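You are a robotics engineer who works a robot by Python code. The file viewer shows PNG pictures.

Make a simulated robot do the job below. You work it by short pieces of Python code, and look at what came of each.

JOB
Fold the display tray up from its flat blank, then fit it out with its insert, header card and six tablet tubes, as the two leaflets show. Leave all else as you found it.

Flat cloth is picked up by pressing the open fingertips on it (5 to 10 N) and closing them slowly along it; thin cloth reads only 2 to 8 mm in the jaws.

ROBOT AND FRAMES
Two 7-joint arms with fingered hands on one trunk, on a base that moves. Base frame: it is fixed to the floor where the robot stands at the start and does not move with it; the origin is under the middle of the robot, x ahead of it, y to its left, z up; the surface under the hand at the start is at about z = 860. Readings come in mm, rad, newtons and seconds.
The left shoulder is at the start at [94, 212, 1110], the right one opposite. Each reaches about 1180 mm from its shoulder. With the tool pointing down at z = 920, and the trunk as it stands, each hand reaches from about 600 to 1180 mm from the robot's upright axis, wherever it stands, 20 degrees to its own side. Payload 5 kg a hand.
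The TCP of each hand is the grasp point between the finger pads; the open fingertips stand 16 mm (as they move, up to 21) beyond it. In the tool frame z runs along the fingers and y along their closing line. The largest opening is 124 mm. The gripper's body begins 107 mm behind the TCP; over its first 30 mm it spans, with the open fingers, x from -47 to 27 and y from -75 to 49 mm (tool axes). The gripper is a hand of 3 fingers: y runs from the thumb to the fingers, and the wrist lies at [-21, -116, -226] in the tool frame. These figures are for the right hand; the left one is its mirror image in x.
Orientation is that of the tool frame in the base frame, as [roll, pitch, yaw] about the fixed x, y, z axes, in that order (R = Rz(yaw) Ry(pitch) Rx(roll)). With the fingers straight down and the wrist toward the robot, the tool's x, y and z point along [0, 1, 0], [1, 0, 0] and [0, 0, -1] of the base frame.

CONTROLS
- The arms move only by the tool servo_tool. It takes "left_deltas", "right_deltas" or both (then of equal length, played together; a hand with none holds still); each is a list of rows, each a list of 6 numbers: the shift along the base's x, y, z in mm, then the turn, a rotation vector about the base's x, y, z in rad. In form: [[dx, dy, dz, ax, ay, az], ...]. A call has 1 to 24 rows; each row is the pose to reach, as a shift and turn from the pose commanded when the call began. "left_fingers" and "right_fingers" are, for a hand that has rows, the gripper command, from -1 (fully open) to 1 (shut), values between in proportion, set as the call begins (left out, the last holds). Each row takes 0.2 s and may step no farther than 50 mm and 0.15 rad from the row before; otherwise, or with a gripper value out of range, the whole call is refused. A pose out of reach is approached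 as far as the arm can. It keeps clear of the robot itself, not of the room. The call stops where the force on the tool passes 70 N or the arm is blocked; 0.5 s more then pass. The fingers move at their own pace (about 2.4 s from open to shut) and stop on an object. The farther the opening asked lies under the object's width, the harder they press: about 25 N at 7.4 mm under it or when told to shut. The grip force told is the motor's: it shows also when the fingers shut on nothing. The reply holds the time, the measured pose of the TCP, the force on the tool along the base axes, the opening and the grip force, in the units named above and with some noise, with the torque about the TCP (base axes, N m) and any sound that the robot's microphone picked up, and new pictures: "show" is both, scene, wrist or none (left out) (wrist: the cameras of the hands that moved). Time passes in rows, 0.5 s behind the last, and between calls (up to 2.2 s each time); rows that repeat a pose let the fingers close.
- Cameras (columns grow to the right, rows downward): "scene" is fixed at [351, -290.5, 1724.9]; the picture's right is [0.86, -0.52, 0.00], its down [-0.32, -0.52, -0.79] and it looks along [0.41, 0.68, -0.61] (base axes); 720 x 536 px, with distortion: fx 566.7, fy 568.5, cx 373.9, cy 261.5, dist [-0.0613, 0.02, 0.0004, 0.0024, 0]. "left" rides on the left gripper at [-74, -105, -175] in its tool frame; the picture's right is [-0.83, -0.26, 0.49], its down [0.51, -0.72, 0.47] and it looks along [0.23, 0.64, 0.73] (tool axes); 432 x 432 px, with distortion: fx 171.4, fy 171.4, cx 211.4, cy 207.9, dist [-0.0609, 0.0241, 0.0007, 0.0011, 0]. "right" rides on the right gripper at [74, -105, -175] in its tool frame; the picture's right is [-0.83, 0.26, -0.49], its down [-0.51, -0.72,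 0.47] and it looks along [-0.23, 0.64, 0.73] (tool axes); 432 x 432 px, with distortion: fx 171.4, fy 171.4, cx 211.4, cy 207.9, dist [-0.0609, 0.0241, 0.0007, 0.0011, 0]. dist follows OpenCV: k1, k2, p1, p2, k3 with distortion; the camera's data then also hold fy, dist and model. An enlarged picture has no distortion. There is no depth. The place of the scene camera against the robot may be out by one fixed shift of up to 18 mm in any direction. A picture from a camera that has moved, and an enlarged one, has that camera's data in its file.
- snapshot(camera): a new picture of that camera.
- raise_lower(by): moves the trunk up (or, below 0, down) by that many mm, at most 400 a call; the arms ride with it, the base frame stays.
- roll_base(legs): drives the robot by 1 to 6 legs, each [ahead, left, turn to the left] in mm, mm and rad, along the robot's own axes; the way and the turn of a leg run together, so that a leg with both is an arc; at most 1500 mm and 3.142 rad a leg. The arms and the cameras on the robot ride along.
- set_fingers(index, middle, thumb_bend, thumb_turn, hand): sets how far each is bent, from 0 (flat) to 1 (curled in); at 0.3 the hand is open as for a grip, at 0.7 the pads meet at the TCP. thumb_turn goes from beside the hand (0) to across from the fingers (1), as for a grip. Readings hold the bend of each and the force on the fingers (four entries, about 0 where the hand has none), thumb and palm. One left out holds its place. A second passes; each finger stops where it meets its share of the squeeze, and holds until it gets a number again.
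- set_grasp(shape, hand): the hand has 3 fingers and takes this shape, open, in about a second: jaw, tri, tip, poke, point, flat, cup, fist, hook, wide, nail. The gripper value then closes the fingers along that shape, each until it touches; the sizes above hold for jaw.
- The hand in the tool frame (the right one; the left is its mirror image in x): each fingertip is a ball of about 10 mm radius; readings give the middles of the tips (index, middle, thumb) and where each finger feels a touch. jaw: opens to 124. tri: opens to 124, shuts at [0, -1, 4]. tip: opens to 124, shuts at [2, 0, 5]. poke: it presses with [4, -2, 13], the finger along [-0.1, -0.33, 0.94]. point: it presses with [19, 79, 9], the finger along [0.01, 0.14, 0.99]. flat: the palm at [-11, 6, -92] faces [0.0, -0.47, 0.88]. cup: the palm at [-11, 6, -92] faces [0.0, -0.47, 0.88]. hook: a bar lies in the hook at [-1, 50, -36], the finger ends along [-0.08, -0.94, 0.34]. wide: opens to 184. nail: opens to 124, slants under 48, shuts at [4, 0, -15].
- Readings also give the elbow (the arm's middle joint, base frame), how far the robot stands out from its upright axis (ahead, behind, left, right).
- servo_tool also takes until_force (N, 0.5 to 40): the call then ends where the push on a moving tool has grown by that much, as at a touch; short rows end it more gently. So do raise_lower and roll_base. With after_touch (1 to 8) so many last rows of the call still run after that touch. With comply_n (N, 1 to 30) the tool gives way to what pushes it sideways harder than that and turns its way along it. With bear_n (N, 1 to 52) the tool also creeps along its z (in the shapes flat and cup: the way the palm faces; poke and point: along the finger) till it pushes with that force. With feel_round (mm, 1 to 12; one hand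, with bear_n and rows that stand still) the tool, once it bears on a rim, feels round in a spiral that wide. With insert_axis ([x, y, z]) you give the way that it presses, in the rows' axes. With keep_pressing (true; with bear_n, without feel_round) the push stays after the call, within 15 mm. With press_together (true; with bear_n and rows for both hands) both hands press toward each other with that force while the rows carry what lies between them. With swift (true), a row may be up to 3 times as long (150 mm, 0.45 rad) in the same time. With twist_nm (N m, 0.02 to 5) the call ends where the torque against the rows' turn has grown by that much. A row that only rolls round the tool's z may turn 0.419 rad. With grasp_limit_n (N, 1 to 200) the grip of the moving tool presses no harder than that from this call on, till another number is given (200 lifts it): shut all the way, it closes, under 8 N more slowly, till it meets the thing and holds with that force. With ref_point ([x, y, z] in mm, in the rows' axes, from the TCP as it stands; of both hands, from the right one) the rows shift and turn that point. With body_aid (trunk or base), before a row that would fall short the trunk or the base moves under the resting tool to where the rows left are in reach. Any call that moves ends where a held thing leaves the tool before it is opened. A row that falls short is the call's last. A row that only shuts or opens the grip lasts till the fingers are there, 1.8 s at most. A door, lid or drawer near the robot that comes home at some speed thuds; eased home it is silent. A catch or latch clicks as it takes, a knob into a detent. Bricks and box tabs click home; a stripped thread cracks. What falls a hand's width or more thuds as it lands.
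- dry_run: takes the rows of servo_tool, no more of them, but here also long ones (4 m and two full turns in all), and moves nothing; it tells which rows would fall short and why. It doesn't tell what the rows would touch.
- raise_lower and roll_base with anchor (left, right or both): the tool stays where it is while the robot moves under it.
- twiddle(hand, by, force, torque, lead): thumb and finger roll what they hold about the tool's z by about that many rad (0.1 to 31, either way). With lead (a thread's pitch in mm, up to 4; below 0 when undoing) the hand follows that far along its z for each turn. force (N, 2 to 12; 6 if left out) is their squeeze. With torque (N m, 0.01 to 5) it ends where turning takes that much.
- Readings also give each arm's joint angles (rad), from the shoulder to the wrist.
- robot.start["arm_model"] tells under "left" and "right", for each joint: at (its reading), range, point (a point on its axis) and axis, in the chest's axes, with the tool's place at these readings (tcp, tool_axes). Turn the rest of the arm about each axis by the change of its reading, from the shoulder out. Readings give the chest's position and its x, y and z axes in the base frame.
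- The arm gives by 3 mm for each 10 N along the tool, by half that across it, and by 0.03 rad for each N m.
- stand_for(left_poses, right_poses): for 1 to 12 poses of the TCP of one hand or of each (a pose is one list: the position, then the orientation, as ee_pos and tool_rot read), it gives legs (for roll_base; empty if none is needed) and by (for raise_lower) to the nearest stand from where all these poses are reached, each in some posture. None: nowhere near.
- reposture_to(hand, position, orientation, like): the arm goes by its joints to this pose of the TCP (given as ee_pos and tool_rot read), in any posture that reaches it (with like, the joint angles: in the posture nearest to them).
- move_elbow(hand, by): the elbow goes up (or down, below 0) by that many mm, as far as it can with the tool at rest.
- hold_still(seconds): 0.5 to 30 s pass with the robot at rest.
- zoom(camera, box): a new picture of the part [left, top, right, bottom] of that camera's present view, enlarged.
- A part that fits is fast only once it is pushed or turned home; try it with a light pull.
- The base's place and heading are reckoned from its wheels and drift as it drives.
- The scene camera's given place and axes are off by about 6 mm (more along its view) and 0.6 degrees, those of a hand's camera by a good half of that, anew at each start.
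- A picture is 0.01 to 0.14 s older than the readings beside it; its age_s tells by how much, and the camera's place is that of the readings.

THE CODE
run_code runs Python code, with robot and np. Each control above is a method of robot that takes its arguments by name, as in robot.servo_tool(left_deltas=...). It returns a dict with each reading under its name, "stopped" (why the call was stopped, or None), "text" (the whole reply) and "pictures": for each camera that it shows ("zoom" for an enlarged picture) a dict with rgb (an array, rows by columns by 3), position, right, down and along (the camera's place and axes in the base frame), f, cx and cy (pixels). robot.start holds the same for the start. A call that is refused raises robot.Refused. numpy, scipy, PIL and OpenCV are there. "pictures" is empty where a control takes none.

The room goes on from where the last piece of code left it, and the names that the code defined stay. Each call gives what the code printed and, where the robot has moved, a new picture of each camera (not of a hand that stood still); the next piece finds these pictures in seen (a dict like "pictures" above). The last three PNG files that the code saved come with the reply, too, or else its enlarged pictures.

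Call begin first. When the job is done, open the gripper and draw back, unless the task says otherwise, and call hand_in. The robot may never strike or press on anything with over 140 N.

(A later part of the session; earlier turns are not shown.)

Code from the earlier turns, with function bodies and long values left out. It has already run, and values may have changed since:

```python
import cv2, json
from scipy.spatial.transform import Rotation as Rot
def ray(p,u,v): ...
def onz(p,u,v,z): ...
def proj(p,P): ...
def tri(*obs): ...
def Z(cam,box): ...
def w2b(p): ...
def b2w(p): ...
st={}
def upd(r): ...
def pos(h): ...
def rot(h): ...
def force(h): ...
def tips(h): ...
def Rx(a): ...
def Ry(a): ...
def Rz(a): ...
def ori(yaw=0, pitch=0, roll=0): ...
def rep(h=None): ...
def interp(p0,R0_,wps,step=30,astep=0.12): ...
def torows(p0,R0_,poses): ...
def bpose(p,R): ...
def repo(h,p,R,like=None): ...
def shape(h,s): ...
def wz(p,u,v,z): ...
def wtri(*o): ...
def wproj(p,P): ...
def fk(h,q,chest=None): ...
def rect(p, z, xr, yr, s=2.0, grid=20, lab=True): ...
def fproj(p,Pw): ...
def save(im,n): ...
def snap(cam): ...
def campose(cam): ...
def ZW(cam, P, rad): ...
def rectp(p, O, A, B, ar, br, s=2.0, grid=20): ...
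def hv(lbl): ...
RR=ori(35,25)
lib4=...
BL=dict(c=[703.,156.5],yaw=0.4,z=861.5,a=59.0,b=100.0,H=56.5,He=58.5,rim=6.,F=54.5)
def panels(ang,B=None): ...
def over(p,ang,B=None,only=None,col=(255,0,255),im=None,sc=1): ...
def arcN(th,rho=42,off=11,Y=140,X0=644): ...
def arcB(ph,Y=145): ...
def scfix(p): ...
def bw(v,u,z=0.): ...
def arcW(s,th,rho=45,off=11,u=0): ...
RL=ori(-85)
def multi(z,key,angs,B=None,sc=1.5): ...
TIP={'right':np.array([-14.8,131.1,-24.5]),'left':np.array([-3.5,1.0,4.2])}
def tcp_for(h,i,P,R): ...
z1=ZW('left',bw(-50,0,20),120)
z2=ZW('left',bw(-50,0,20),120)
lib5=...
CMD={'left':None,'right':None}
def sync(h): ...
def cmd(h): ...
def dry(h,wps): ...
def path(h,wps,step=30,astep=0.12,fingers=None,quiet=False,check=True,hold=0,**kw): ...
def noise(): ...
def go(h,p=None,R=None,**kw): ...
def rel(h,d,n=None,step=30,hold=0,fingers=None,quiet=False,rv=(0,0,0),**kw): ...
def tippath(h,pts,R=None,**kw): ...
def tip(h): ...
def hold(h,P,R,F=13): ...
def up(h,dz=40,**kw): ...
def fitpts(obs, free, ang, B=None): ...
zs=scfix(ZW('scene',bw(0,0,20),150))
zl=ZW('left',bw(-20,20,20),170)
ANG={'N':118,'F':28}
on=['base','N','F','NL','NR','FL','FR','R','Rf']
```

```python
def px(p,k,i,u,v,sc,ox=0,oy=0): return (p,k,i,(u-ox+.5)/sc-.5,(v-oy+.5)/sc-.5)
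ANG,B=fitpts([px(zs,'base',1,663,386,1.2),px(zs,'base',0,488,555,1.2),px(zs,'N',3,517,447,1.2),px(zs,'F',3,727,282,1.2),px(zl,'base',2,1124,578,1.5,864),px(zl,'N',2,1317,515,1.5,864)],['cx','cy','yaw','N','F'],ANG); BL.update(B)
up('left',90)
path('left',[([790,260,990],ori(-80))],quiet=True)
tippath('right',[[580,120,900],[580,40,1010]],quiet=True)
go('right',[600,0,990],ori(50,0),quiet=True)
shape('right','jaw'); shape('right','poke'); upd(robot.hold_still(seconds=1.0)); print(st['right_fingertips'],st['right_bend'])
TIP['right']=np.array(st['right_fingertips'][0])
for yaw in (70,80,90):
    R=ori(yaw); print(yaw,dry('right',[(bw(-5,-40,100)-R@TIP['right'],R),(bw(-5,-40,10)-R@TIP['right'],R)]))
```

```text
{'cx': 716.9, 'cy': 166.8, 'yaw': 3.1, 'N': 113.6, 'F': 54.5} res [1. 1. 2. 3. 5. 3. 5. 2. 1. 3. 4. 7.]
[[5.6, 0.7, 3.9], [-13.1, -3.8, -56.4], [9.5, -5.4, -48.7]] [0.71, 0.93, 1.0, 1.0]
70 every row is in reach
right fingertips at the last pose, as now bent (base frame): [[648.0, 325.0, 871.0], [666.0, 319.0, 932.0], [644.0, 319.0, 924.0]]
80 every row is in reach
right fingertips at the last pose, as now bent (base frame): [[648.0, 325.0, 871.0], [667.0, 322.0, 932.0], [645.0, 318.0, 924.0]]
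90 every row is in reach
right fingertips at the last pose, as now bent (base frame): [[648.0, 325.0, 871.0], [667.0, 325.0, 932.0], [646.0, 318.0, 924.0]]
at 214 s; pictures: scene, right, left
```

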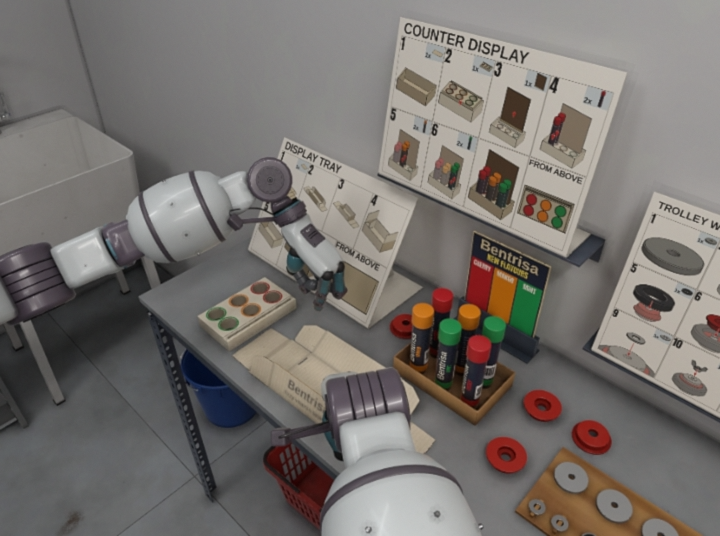

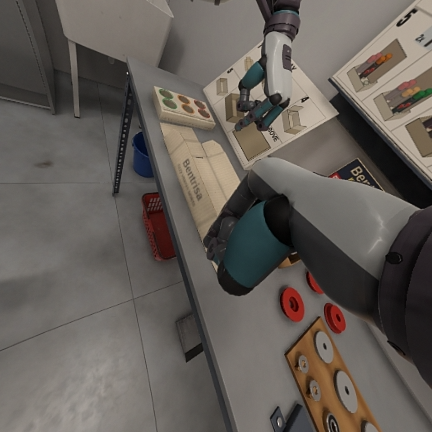

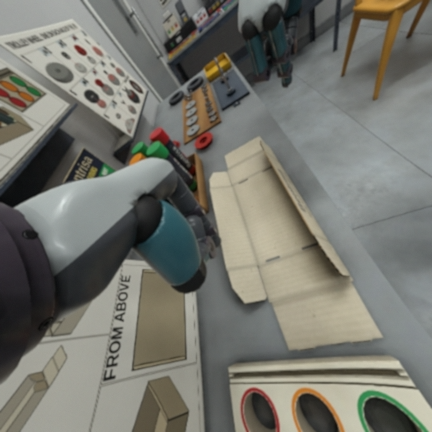

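```python
RR=ori(85)
P=bw(5,0)
tippath('right',[[660,90,990],[P[0],P[1],960]],RR,quiet=True)
hold('right',P,RR,F=10)
rel('right',[-38,-20,0],n=12,bear_n=10,keep_pressing=True); print(tip('right'))
zl=ZW('left',[690,160,870],230); zr=ZW('right',[680,130,870],200)
save(np.vstack([rect(zl,863,(580,820),(-70,380),s=1.8),rect(zr,863,(580,820),(-70,380),s=1.8)]),'a')
```

```text
hold right [722.1 166.1 872.4] [ 0.2  0.8 10.3]
right pos [691.8 144.6 876.7] z [0.0, 0.01, -1.0] y [0.09, 1.0, 0.01] F [ 2.5  1.1 11.3] w 0.1 g 0.1 ff [11.5, 0.0, 0.0, 0.1, 0.0, 0.1]
[686.2 145.8 872.8]
at 226 s; pictures: scene, right, a.png
```

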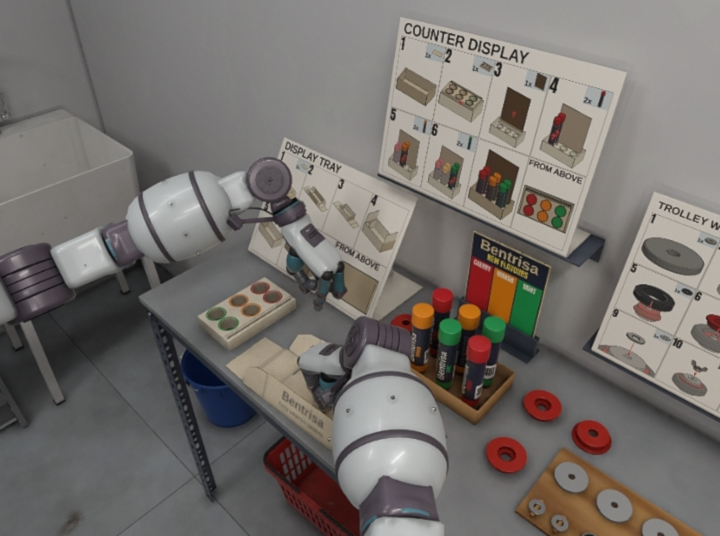

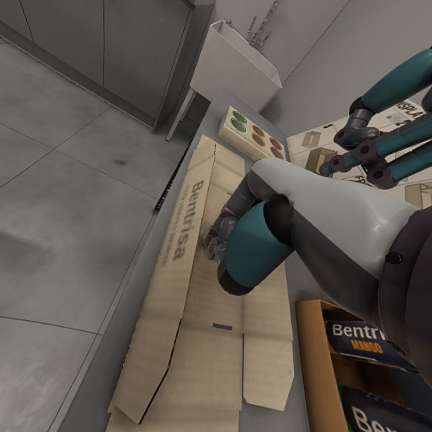

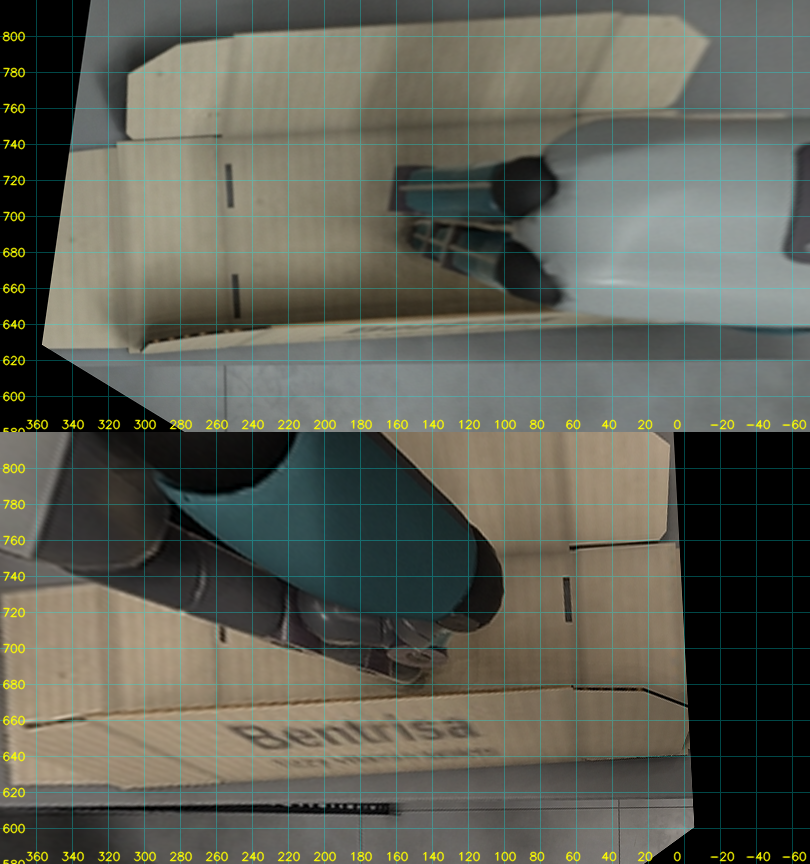

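```python
BL.update(c=[691.5,156.5],yaw=3.3); ANG={'N':114,'F':25}
print(st['right_fingertips'])
up('right',15)
RR=ori(88)
hold('right',bw(-2,-55),RR,F=16)
RL=ori(-15,-15)
P=bw(59+51+22,55,0)
print(P)
tippath('left',[[P[0]-20,P[1]+20,980],[P[0],P[1],930],[P[0],P[1],878]],RL,step=15)
print(st['left_joint angles'],st['left_fingertips'])
zr=ZW('right',bw(80,40,40),130); zs=scfix(ZW('scene',bw(60,60,40),130))
save(np.hstack([over(zs,ANG,only=['F','N','base'],sc=1),over(zr,ANG,only=['F','N','base'],sc=1.25)]),'a')
```

```text
[[3.6, 3.5, 3.9], [-13.1, -3.8, -56.4], [8.5, -5.0, -50.5]]
hold right [692.2 102.3 872.7] [-2.2  2.7 15.3]
[820.1 219.  861. ]
left pos [823.3 224.8 882.6] z [-0.25, 0.07, -0.97] y [0.93, -0.24, -0.26] F [-1.1 -0.3 -0.1] w 0.1 g 0.0 ff [0.1, 0.0, 0.0, 0.0, 0.0, 0.0]
[1.581, 0.328, -1.058, 1.073, 0.913, -1.326, 0.361] [[-4.0, 0.4, 3.9], [13.6, -3.6, -56.4], [-8.3, -4.4, -49.7]]
at 236 s; pictures: scene, right, left, a.png
```

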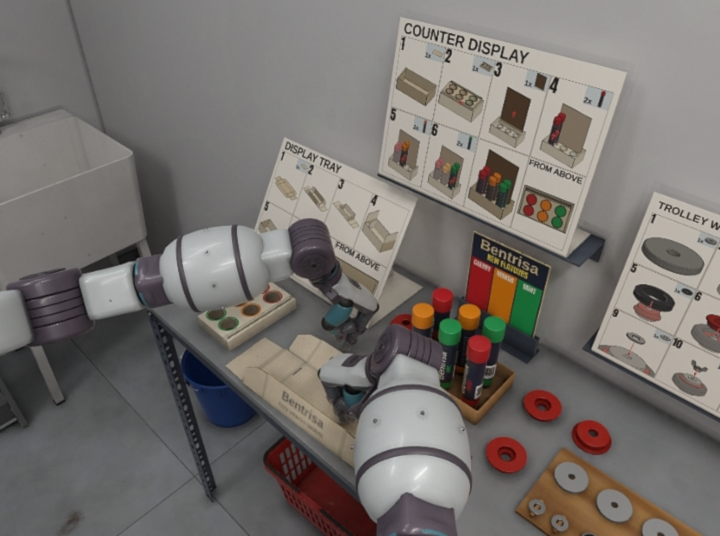

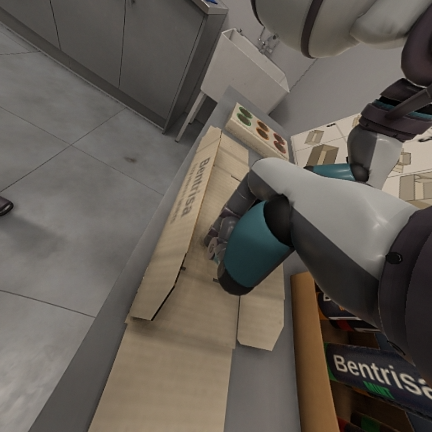

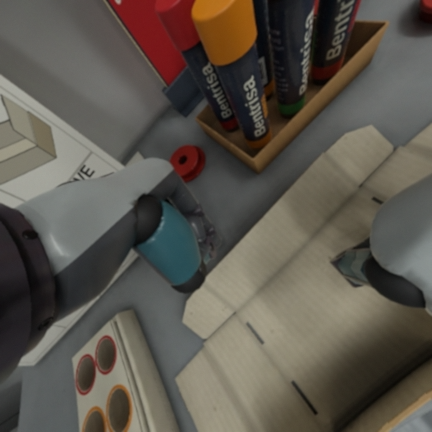

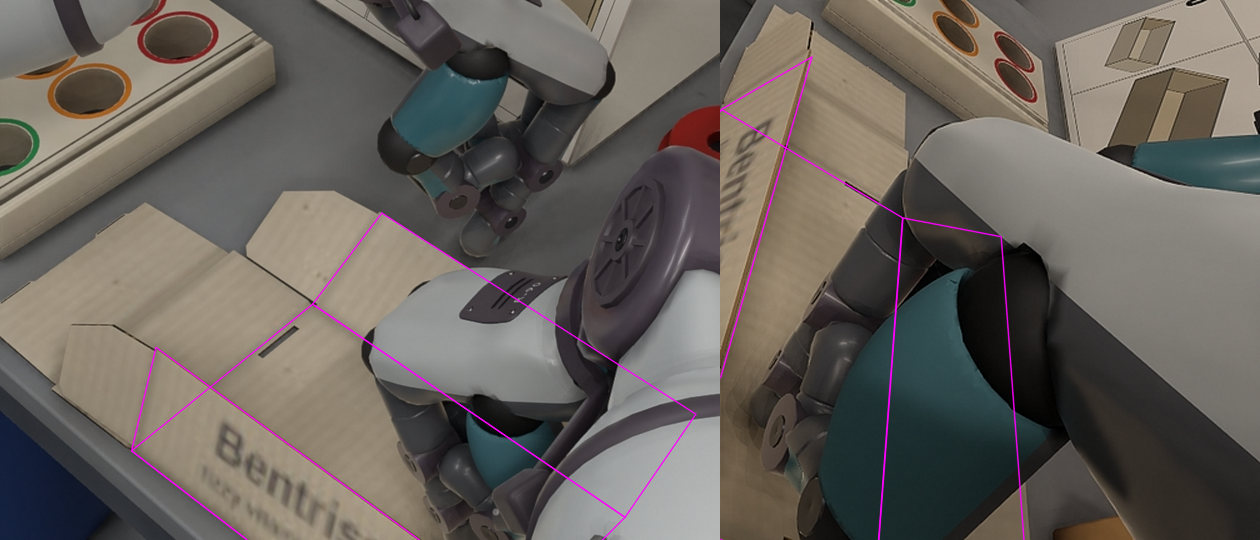

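```python
u=55
tippath('left',[bw(122,u,13.5),bw(114.5,u,13.5),bw(110,u,17.5),bw(104.5,u,22.5),bw(98,u,26),arcW(1,56,42,u=u)],RL,step=3); rep('right')
for t in (70,85,100,116):
    tippath('left',[arcW(1,t-7,42,u=u),arcW(1,t,42,u=u)],RL,step=3,quiet=True); print(t,tips('left')[0]-arcW(1,t,42,u=u),force('left'),st['left_finger forces'][:1])
upd(robot.hold_still(seconds=2))
z1=scfix(ZW('scene',bw(30,70,30),110))
tippath('left',[arcW(1,t,42,u=u) for t in (105,95,85,75)]+[arcW(1,75,42,u=u)+[12,0,0]],RL,step=4)
z2=scfix(ZW('scene',bw(30,70,30),110)); zl=ZW('left',bw(20,20,30),150)
save(np.hstack([multi(z1,'F',[105,116,127],sc=.8),multi(z2,'F',[75,90,105],sc=.8),multi(zl,'F',[75,90,105],sc=1)]),'a')
```

```text
left pos [781.2 222.8 894.3] z [-0.25, 0.07, -0.97] y [0.93, -0.24, -0.26] F [ 2.5 -0.2 -0.3] w 0.1 g 0.0 ff [1.8, 0.0, 0.1, 0.0, 0.0, 0.0]
right pos [698.1  97.4 876.5] z [-0.01, 0.0, -1.0] y [0.03, 1.0, 0.0] F [-3.  -2.5 18.3] w 0.1 g 0.1 ff [17.8, 0.0, 0.0, 0.0, 0.1, 0.0]
70 [ 2.8  1.7 -0.6] [ 2.   0.7 -1.1] [2.3]
85 [ 2.4  2.5 -0.6] [ 1.5  0.5 -1.3] [2.1]
100 [ 2.6  2.1 -1.7] [ 2.3 -0.  -0.2] [2.2]
116 [ 3.6  1.3 -1.8] [ 2.9 -0.2 -0.1] [2.4]
left pos [782.7 221.5 903.5] z [-0.25, 0.07, -0.97] y [0.93, -0.24, -0.26] F [-0.3  0.8  0.1] w 0.1 g 0.1 ff [0.1, 0.0, 0.0, 0.0, 0.0, 0.1]
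at 250 s; pictures: scene, left, a.png
```

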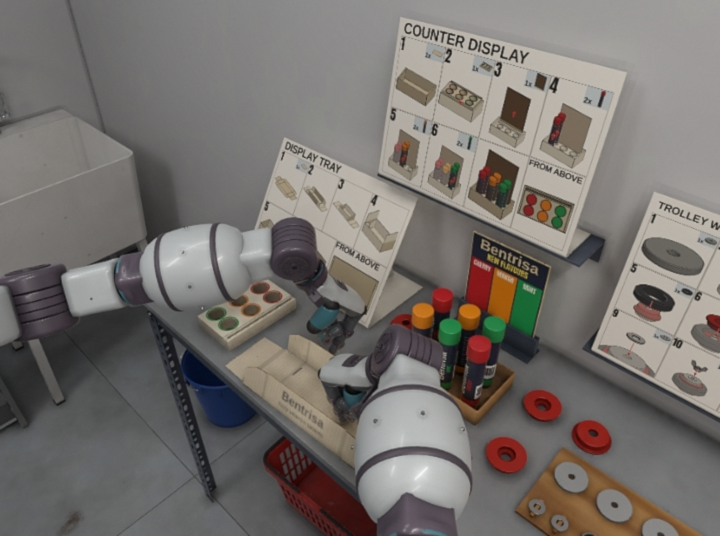

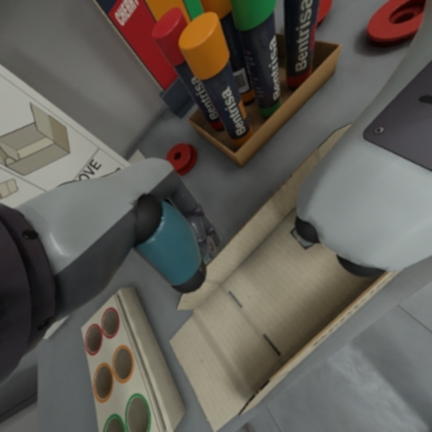

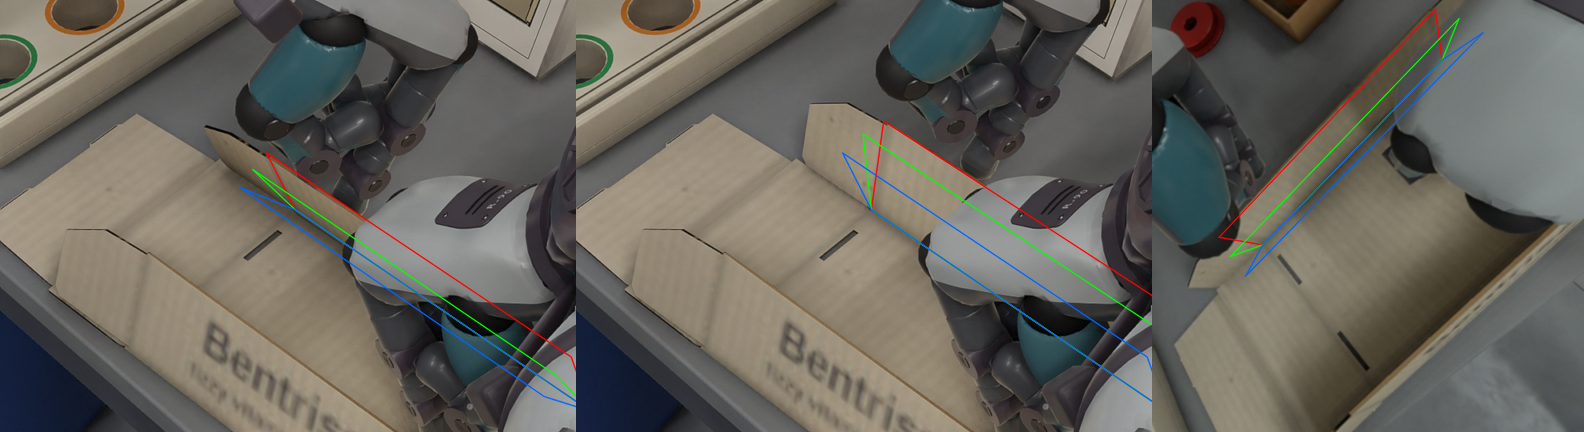

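```python
tippath('left',[arcW(1,t,42,u=u) for t in (75,85,95,105,115,123,130)],RL,step=3); print(tips('left')[0]-arcW(1,130,42,u=u))
upd(robot.hold_still(seconds=2))
z1=scfix(ZW('scene',bw(30,70,30),110))
tippath('left',[arcW(1,t,42,u=u) for t in (120,110,100,90,80)]+[arcW(1,80,42,u=u)+[10,0,0]],RL,step=4)
z2=scfix(ZW('scene',bw(30,70,30),110)); zl=ZW('left',bw(20,20,30),150)
save(np.hstack([multi(z1,'F',[105,116,127],sc=.8),multi(z2,'F',[80,90,100],sc=.8),multi(zl,'F',[80,90,100],sc=1)]),'a')
```

```text
left pos [733.1 220.8 907.1] z [-0.25, 0.07, -0.97] y [0.93, -0.24, -0.26] F [7.9 0.8 3.4] w 0.1 g 0.1 ff [9.0, 0.0, 0.0, 0.1, 0.0, 0.1]
[3.3 3.7 2.5]
left pos [778.6 220.6 905.3] z [-0.25, 0.07, -0.97] y [0.93, -0.25, -0.26] F [-0.3 -0.4  0.4] w 0.1 g 0.0 ff [0.0, 0.0, 0.0, 0.1, 0.0, 0.0]
at 260 s; pictures: scene, left, a.png
```

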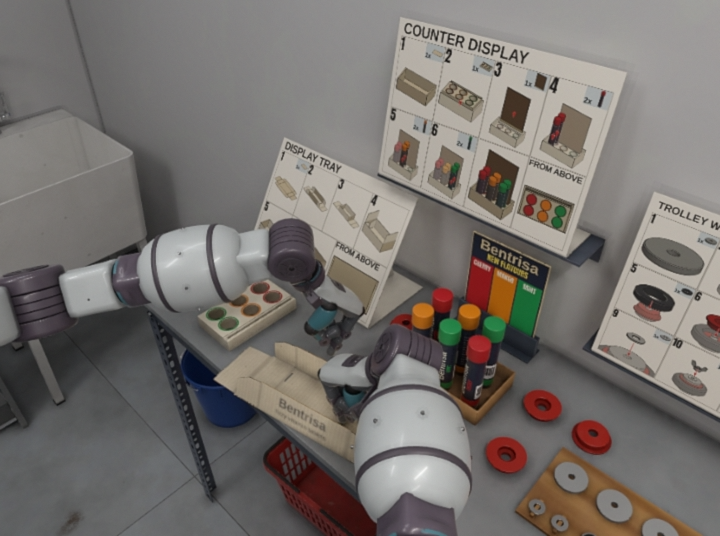

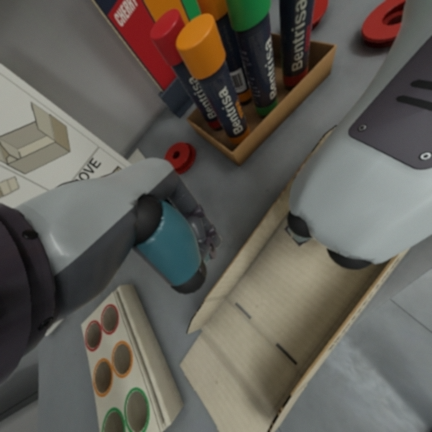

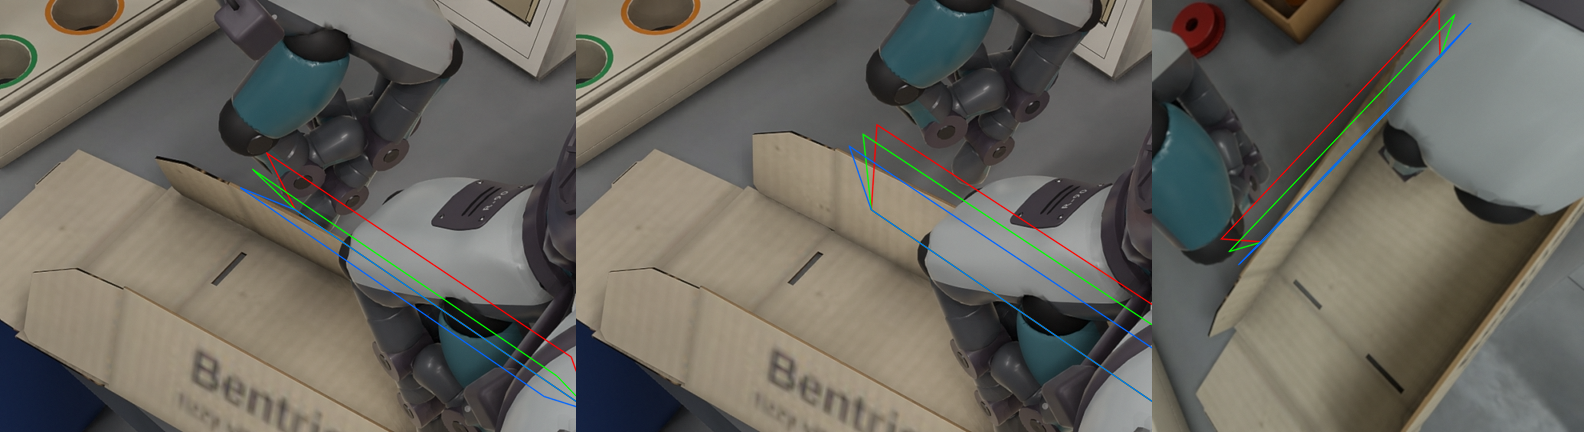

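```python
lib6=r'''
from scipy.optimize import least_squares
from scipy.ndimage import map_coordinates, gaussian_filter
EDG={'N':[(2,3),(0,1)],'F':[(2,3),(0,1)],'NL':[(0,1),(2,3),(3,4),(4,5)],'NR':[(0,1),(2,3),(3,4),(4,5)],'FL':[(0,1),(2,3),(3,4),(4,5)],'FR':[(0,1),(2,3),(3,4),(4,5)],'L':[(1,2),(3,0)],'R':[(1,2),(3,0)],'Lf':[(1,2),(2,3),(3,0)],'Rf':[(1,2),(2,3),(3,0)]}
def esamples(ang,B,edg):
    Pn=panels(ang,B);S=[];T=[];K=[]
    for k,es in edg.items():
        for i,j in es:
            a,b=Pn[k][i],Pn[k][j];n={'N':24,'F':24}.get(k,7)
            for t in (np.arange(n)+.5)/n: S.append(a+(b-a)*t);T.append((b-a)/np.linalg.norm(b-a));K.append(k)
    return np.array(S),np.array(T),K,Pn
def visible(S,K,Pn,c):
    vis=np.ones(len(S),bool)
    for k,v in Pn.items():
        n=np.cross(v[1]-v[0],v[-1]-v[0]);n/=np.linalg.norm(n)
        d=c-S;den=d@n;t=((v[0]-S)@n)/np.where(abs(den)<1e-9,1e-9,den)
        H=S+d*t[:,None];ins=np.ones(len(S),bool)
        for i in range(len(v)): ins&=(np.cross(v[(i+1)%len(v)]-v[i],H-v[i])@n)>=0
        vis&=~(ins&(t*np.linalg.norm(d,axis=1)>3)&(t<1)&(np.array(K)!=k))
    return vis
def efit(pics,free,ang,B=None,Rs=(8,5,3,2,2),edg=None,verbose=True):
    edg=edg or EDG;B=dict(B or BL);ang=dict(ang)
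    def setx(x):
        for k,v in zip(free,x):
            if k=='cx':B['c']=[v,B['c'][1]]
            elif k=='cy':B['c']=[B['c'][0],v]
            elif k in B:B[k]=v
            else:ang[k]=v
    x=np.array([B['c'][0] if k=='cx' else B['c'][1] if k=='cy' else B[k] if k in B else ang.get(k,0) for k in free],float);x00=x.copy()
    pre=[]
    for p in pics:
        f=p['rgb'].astype(float);pre.append((gaussian_filter(f.mean(2),1.0),gaussian_filter((f[...,0]-f[...,2])/(f.mean(2)+20)*150,1.2)))
    for Rm in Rs:
        setx(x);S,T,K,Pn=esamples(ang,B,edg);obs=[]
        for p,(g,c) in zip(pics,pre):
            cam=b2w(p['position']);vis=visible(S,K,Pn,cam);uv=fproj(p,S);t=fproj(p,S+T)-uv;t/=np.linalg.norm(t,axis=1)[:,None]+1e-9;n=t[:,::-1]*[1,-1]
            ppm=p['f']/np.maximum((w2b(S)-p['position'])@p['along'],30);Hh,Ww=g.shape
            vis&=(uv[:,0]>5)&(uv[:,0]<Ww-5)&(uv[:,1]>5)&(uv[:,1]<Hh-5)
            s=np.linspace(-Rm,Rm,41);q=uv[:,None]+n[:,None]*(s[None]*ppm[:,None])[...,None]
            def sm(im,o): qq=q+n[:,None]*o;return map_coordinates(im,[qq[...,1],qq[...,0]],order=1,mode='nearest')
            e=abs(sm(g,1.2)-sm(g,-1.2))+2*abs(sm(c,1.5)-sm(c,-1.5));e*=(np.maximum(sm(c,3.5),sm(c,-3.5))>11)*np.exp(-.5*(s/Rm)**2)
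            j=e.argmax(1);ok=vis&(e.max(1)>7)&(j>0)&(j<40)
            obs.append((p,ok,q[np.arange(len(S)),j],n,ppm))
        def f(xx):
            setx(xx);S2=esamples(ang,B,edg)[0]
            return np.concatenate([(((fproj(p,S2)-q)*n).sum(1)/ppm)[ok] for p,ok,q,n,ppm in obs]+[(xx-x00)*0.02])
        s_=least_squares(f,x,loss='cauchy',f_scale=max(.7,Rm/4),diff_step=1e-4);x=s_.x
    setx(x)
    if verbose: print({k:round(float(v),1) for k,v in zip(free,x)},'n',[int(o[1].sum()) for o in obs],'med',round(float(np.median(abs(s_.fun))),2))
    return ang,B
def show(pics,ang,B=None,only=None,h=560,name='a'):
    save(np.hstack([over(p,ang,B,only=only,sc=h/p['rgb'].shape[0])[:h] for p in pics]),name)
'''
open('lib6.py','w').write(lib6); exec(lib6)
up('left',90)
go('left',[700,330,985],ori(-40),quiet=True)
up('right',80)
go('right',[670,-60,985],ori(30),quiet=True)
def look(rad=190,P=None,cams=('scene','left','right')):
    P=bw(0,0,20) if P is None else P
    return [scfix(ZW('scene',P,rad*.8)) if c=='scene' else ZW(c,P,rad) for c in cams]
pics=look()
BL.update(c=[685,157],yaw=10); ANG={'N':114,'F':84}
ANG,B=efit(pics,['cx','cy','yaw','N','F'],ANG,Rs=(12,8,5,3,2,2)); show(pics,ANG,B)
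```

```text
{'cx': 683.7, 'cy': 154.4, 'yaw': 11.0, 'N': 111.5, 'F': 56.1} n [206, 250, 234] med 0.52
at 267 s; pictures: scene, right, left, a.png
```

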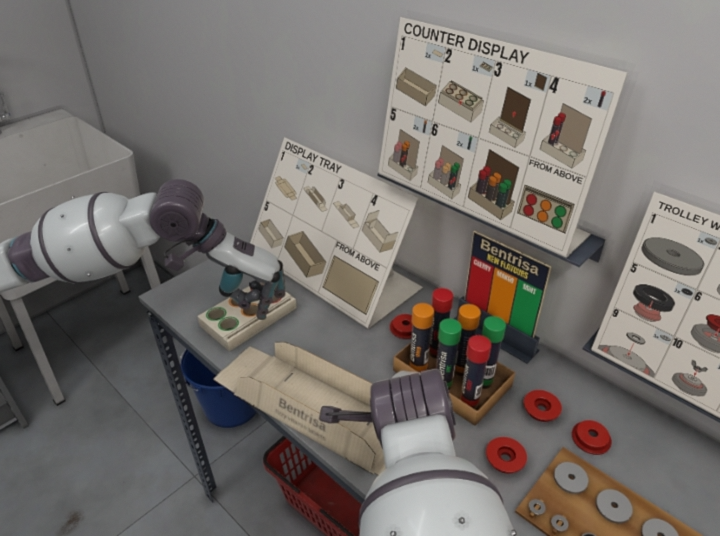

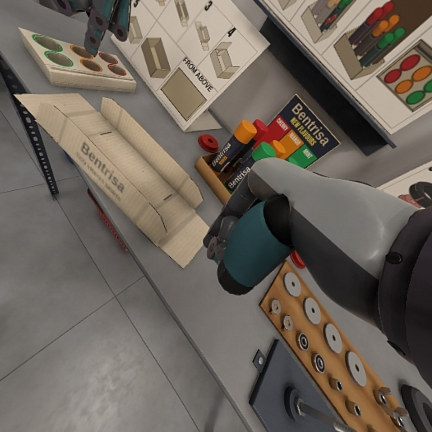

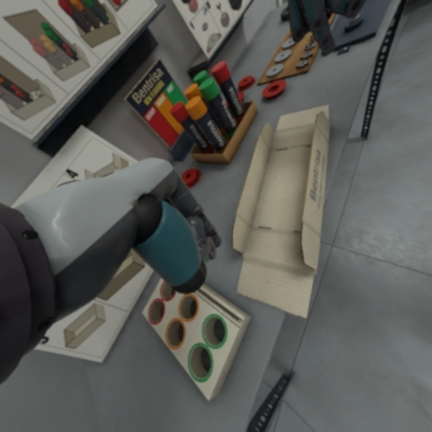

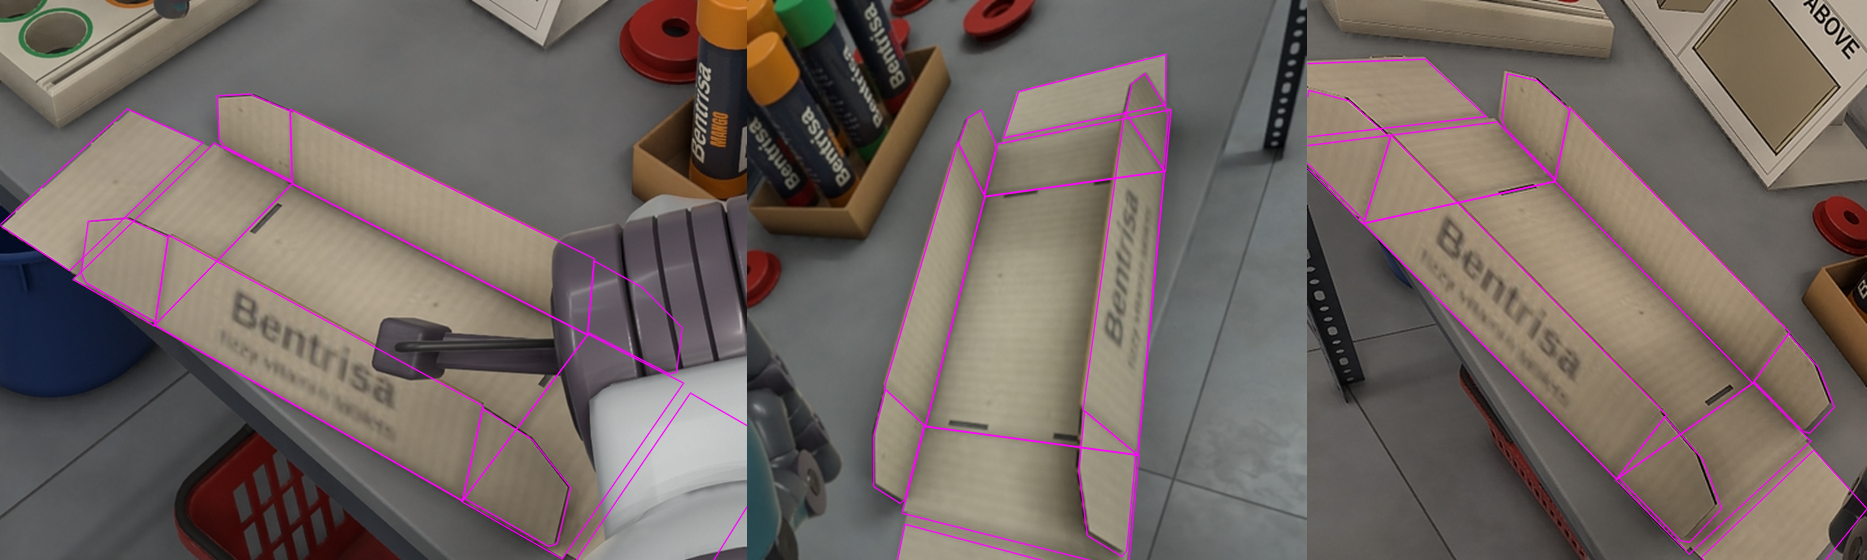

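```python
lib4=lib4.replace("F=54.5","Fl=56.").replace("B['F']","B['Fl']"); open('lib4.py','w').write(lib4)
_tp=tippath; exec(lib4); tippath=_tp
BL.update(c=[683.7,154.4],yaw=11.0)
ANG,B=efit(pics,['cx','cy','yaw','N','F','NL','NR','FL','FR','z','a','b','H','Fl'],{'N':111,'F':86},Rs=(5,3,2,2))
for p in pics: efit([p],['cx','cy','yaw','N','F'],ANG,B,Rs=(3,2,2))
```

```text
{'cx': 683.1, 'cy': 153.9, 'yaw': 11.0, 'N': 112.1, 'F': 79.7, 'NL': -1.9, 'NR': -2.2, 'FL': 2.6, 'FR': 1.3, 'z': 861.0, 'a': 58.1, 'b': 98.9, 'H': 56.2, 'Fl': 57.4} n [208, 250, 223] med 0.29
{'cx': 682.8, 'cy': 153.7, 'yaw': 10.9, 'N': 112.9, 'F': 79.8} n [208] med 0.12
{'cx': 683.5, 'cy': 153.6, 'yaw': 11.1, 'N': 112.1, 'F': 80.0} n [250] med 0.21
{'cx': 682.4, 'cy': 157.0, 'yaw': 11.0, 'N': 111.3, 'F': 78.8} n [238] med 0.19
at 267 s; pictures: none, as the robot has not moved
```

```python
BL.update(c=[683.2,153.9],yaw=11.0,z=861.0,a=58.1,b=98.9,H=56.2,Fl=57.0); ANG={'N':112,'F':80}
def arcW(s,th,rho=42,off=11,u=0):
    t=np.radians(th); return bw(s*(58+rho*np.cos(t)+off*np.sin(t)),u,rho*np.sin(t)-off*np.cos(t))
RR=ori(95); P=bw(8,-55)
tippath('right',[[P[0],P[1]-40,975],[P[0],P[1],940]],RR,quiet=True)
hold('right',P,RR,F=16)
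RL=ori(-75); u=72
tippath('left',[bw(-10,u+20,120),bw(-10,u,80),bw(-15,u,40)],RL,step=20)
tippath('left',[bw(-28,u,40)]+[arcW(-1,t,off=-11,u=u) for t in (95,85,75,65,58)],RL,step=3); print(tips('left')[0]-arcW(-1,58,off=-11,u=u))
upd(robot.hold_still(seconds=1))
p1=look(150,cams=('scene','left')); efit(p1,['cx','cy','yaw','N'],{'N':62,'F':80})
tippath('left',[arcW(-1,t,off=-11,u=u) for t in (70,80,90)]+[bw(-25,u,42)],RL,step=4)
p2=look(150,cams=('scene','left')); ANG,B=efit(p2,['cx','cy','yaw','N'],{'N':90,'F':80}); show(p2,ANG,B,h=450)
```

```text
hold right [700.6 100.8 871.5] [-2.5  3.9 16.3]
left pos [658.8 223.3 906.1] z [-0.0, -0.0, -1.0] y [0.26, -0.97, 0.0] F [-0.4  0.1  0.1] w 0.1 g 0.0 ff [0.0, 0.0, 0.0, 0.0, 0.1, 0.0]
left pos [603.  213.2 907.2] z [0.01, -0.0, -1.0] y [0.26, -0.97, 0.0] F [ 1.5 -0.9  0.5] w 0.1 g 0.0 ff [1.1, 0.0, 0.0, 0.0, 0.0, 0.0]
[-1.7 -0.4  1. ]
{'cx': 680.8, 'cy': 137.8, 'yaw': 11.3, 'N': 64.0} n [122, 127] med 0.64
left pos [647.  221.4 907.9] z [0.0, -0.0, -1.0] y [0.26, -0.97, 0.0] F [0.  0.  0.3] w 0.1 g 0.1 ff [0.0, 0.2, 0.0, 0.1, 0.1, 0.0]
{'cx': 680.9, 'cy': 140.4, 'yaw': 11.2, 'N': 90.5} n [64, 109] med 0.39
at 287 s; pictures: scene, right, left, a.png
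```

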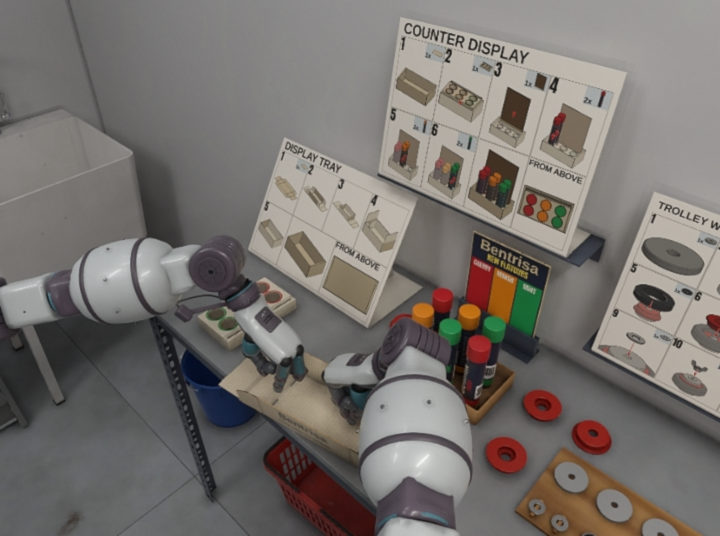

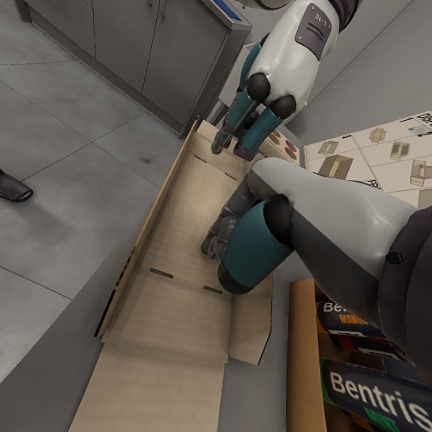

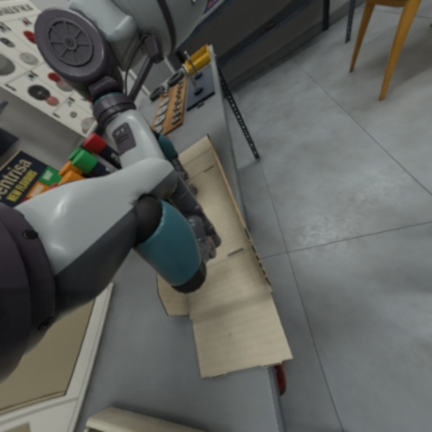

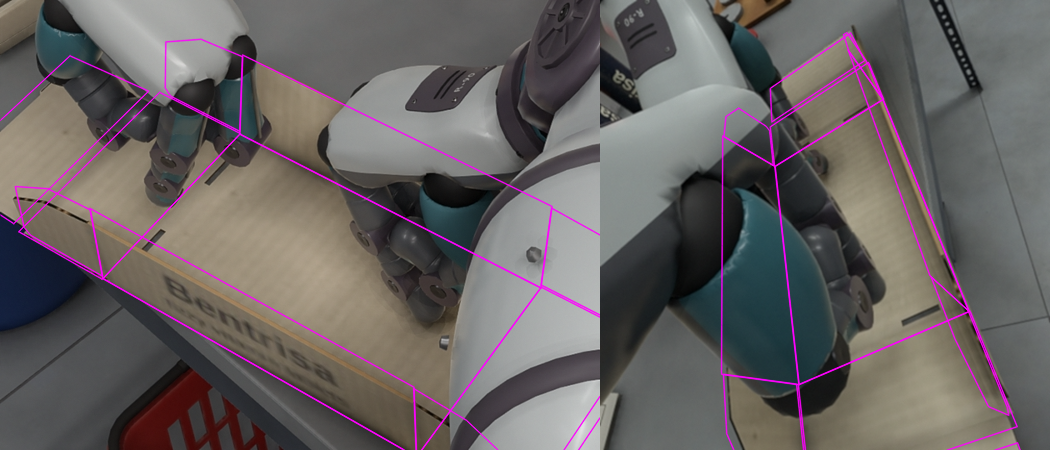

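```python
lib7=r'''
def prep(p):
    if '_g' not in p:
        f=p['rgb'].astype(float);p['_g']=(gaussian_filter(f.mean(2),1.0),gaussian_filter((f[...,0]-f[...,2])/(f.mean(2)+20)*150,1.2))
    return p['_g']
def score(pics,ang,B,edg=None):
    S,T,K,Pn=esamples(ang,B,edg or EDG);tot=0
    for p in pics:
        g,c=prep(p);vis=visible(S,K,Pn,b2w(p['position']));uv=fproj(p,S);t=fproj(p,S+T)-uv;t/=np.linalg.norm(t,axis=1)[:,None]+1e-9;n=t[:,::-1]*[1,-1]
        Hh,Ww=g.shape;vis&=(uv[:,0]>5)&(uv[:,0]<Ww-5)&(uv[:,1]>5)&(uv[:,1]<Hh-5)
        q=uv[:,None]+n[:,None]*np.linspace(-2.5,2.5,5)[None,:,None]
        def sm(im,o): qq=q+n[:,None]*o;return map_coordinates(im,[qq[...,1],qq[...,0]],order=1,mode='nearest')
        e=(abs(sm(g,1.2)-sm(g,-1.2))+2*abs(sm(c,1.5)-sm(c,-1.5)))*(np.maximum(sm(c,3.5),sm(c,-3.5))>11)
        tot+=((np.minimum(e.max(1),20)-4)*vis).sum()
    return tot
def sfit(pics,angs,ang,B=None,pose=True,rng=24,prng=15,verbose=True):
    B=dict(B or BL);ang=dict(ang)
    for it in range(2):
        if pose:
            for kind in ('u','v','yaw'):
                best=None
                for d in (np.arange(-prng,prng+.1,1.5) if kind!='yaw' else np.arange(-prng/3,prng/3+.1,.6)):
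                    B2=dict(B)
                    if kind=='yaw':B2['yaw']=B['yaw']+d
                    else:B2['c']=list(np.array(B['c'])+(Rz(B['yaw'])@([0,d,0] if kind=='u' else [d,0,0]))[:2])
                    s=score(pics,ang,B2)
                    if best is None or s>best[0]:best=(s,B2)
                B=best[1]
        for k in angs:
            a0=ang.get(k,0);c=np.arange(a0-rng,a0+rng+.1,2);ang[k]=c[int(np.argmax([score(pics,{**ang,k:a},B) for a in c]))]
        prng=prng/2;rng=rng/2
    return efit(pics,(['cx','cy','yaw'] if pose else [])+list(angs),ang,B,Rs=(3,2,2),verbose=verbose)
'''
open('lib7.py','w').write(lib7); exec(lib7)
print(st['right_fingertips'],st['right_bend'],tips('right')[0])
BL.update(B)
p2=look(170)
ANG,B=sfit(p2,['N','F'],{'N':84,'F':80}); BL.update(B); show(p2,ANG,h=450)
```

```text
[[6.7, -10.9, -1.7], [-13.4, -3.0, -57.7], [8.5, -4.3, -50.6]] [0.75, 0.93, 1.0, 1.0] [703.1  85.  872. ]
{'cx': 681.2, 'cy': 136.5, 'yaw': 11.3, 'N': 80.4, 'F': 81.2} n [86, 140, 163] med 0.45
at 287 s; pictures: a.png
```

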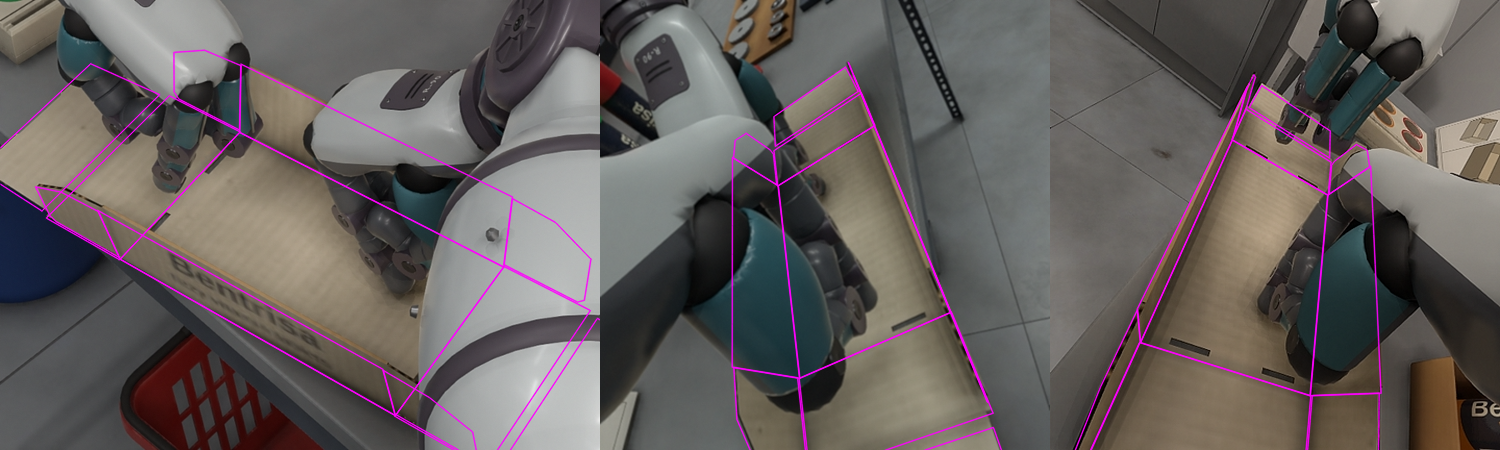

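```python
up('left',55)
up('right',25)
RR=ori(97,15); P=bw(20,-55)
hold('right',P,RR,F=11); print(st['right_fingertips'][0])
u=65
tippath('left',[bw(-50,u,100),bw(-90,u,100),bw(-90,u,42)],RL,step=20,quiet=True)
p2=look(170); ANG,B=sfit(p2,['N','F'],ANG,rng=8); BL.update(B)
def pushwall(h,s,key,u,R,t0,target,cams=('scene','left','right')):
    global ANG
    tc=target
    tippath(h,[arcW(s,t,u=u) for t in np.arange(t0,tc,8)]+[arcW(s,tc,u=u)],R,step=3,quiet=True)
    for i in range(3):
        p=look(150,cams=cams); a,B=sfit(p,[key],{**ANG,key:target-4},rng=12,prng=4); print('cmd',tc,'F',force(h))
        if a[key]>target-1.2 or np.linalg.norm(force(h))>5: break
        tc+=target-a[key]; tippath(h,[arcW(s,tc,u=u)],R,step=2,quiet=True)
    tippath(h,[arcW(s,t,u=u) for t in np.arange(tc-8,75,-8)]+[bw(s*90,u,42)],R,step=4,quiet=True)
    p=look(170,cams=cams); ANG,B=sfit(p,['N','F'],{**ANG,key:88},rng=12,prng=6); BL.update(B); return p
p=pushwall('left',-1,'N',u,RL,75,119); show(p,ANG,h=450)
```

```text
hold right [711.6  88.9 871.9] [-2.3 -0.  11.4]
[4.3, 1.2, 3.5]
{'cx': 683.3, 'cy': 140.7, 'yaw': 11.5, 'N': 81.0, 'F': 79.9} n [156, 99, 173] med 0.5
{'cx': 686.5, 'cy': 140.1, 'yaw': 9.5, 'N': 115.2} n [119, 107, 184] med 0.69
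cmd 119 F [-0.5 -1.6  0.9]
{'cx': 687.4, 'cy': 137.6, 'yaw': 9.6, 'N': 116.0} n [119, 114, 172] med 0.58
cmd 122.77640864515554 F [-1.1 -0.6 -0.1]
{'cx': 687.6, 'cy': 136.4, 'yaw': 9.3, 'N': 114.5} n [125, 110, 173] med 0.6
cmd 125.74625403653957 F [-1.2  1.2  0.4]
{'cx': 688.0, 'cy': 136.0, 'yaw': 9.0, 'N': 93.8, 'F': 80.0} n [139, 95, 183] med 0.52
at 308 s; pictures: scene, right, left, a.png
```

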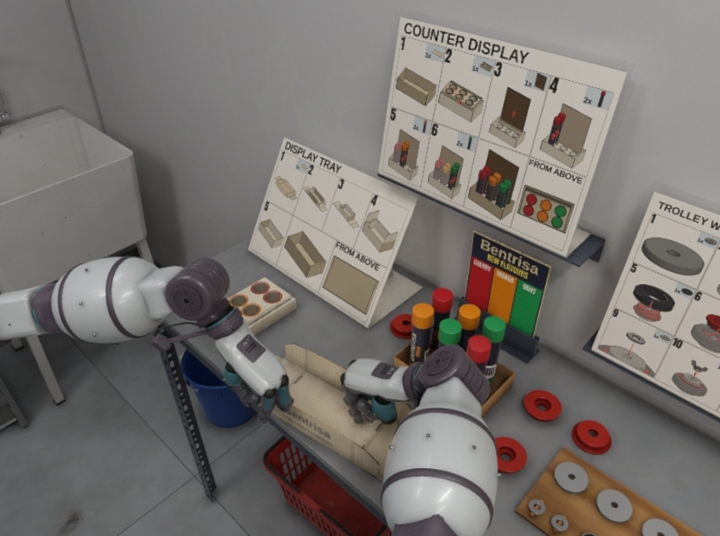

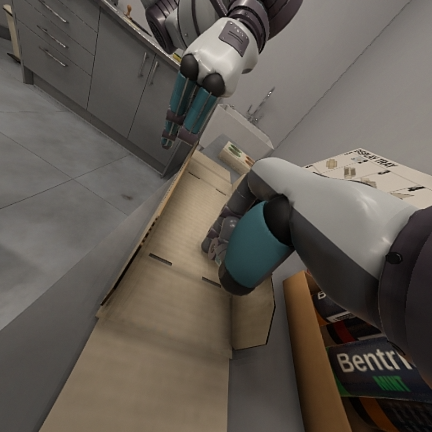

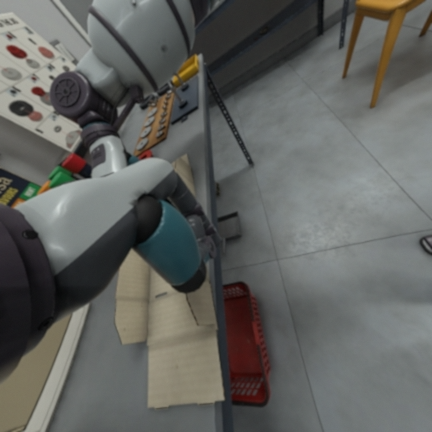

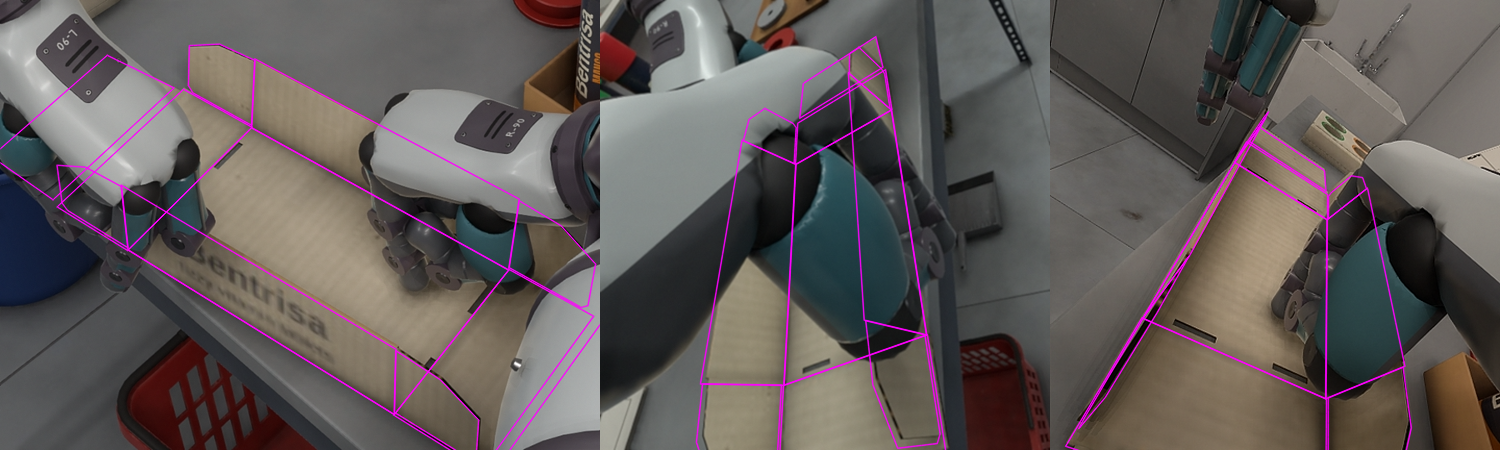

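```python
up('left',60)
up('right',20)
RR=ori(95,15)
hold('right',bw(-20,-50),RR,F=11)
tippath('left',[bw(-80,u,105),bw(92,u,105),bw(92,u,42)],RL,step=25,quiet=True)
p2=look(170); ANG,B=sfit(p2,['N','F'],ANG,rng=8); BL.update(B)
p=pushwall('left',1,'F',u,RL,75,117); show(p,ANG,h=450)
```

```text
hold right [675.7  85.2 871.2] [ 0.9 -0.9 11.6]
{'cx': 688.1, 'cy': 135.7, 'yaw': 9.1, 'N': 92.8, 'F': 80.2} n [187, 192, 171] med 0.51
{'cx': 686.7, 'cy': 140.3, 'yaw': 9.1, 'F': 118.8} n [134, 191, 169] med 0.59
cmd 117 F [ 1.6 -0.4  1.1]
{'cx': 688.3, 'cy': 136.8, 'yaw': 9.2, 'N': 93.0, 'F': 84.4} n [189, 199, 180] med 0.41
at 327 s; pictures: scene, right, left, a.png
```

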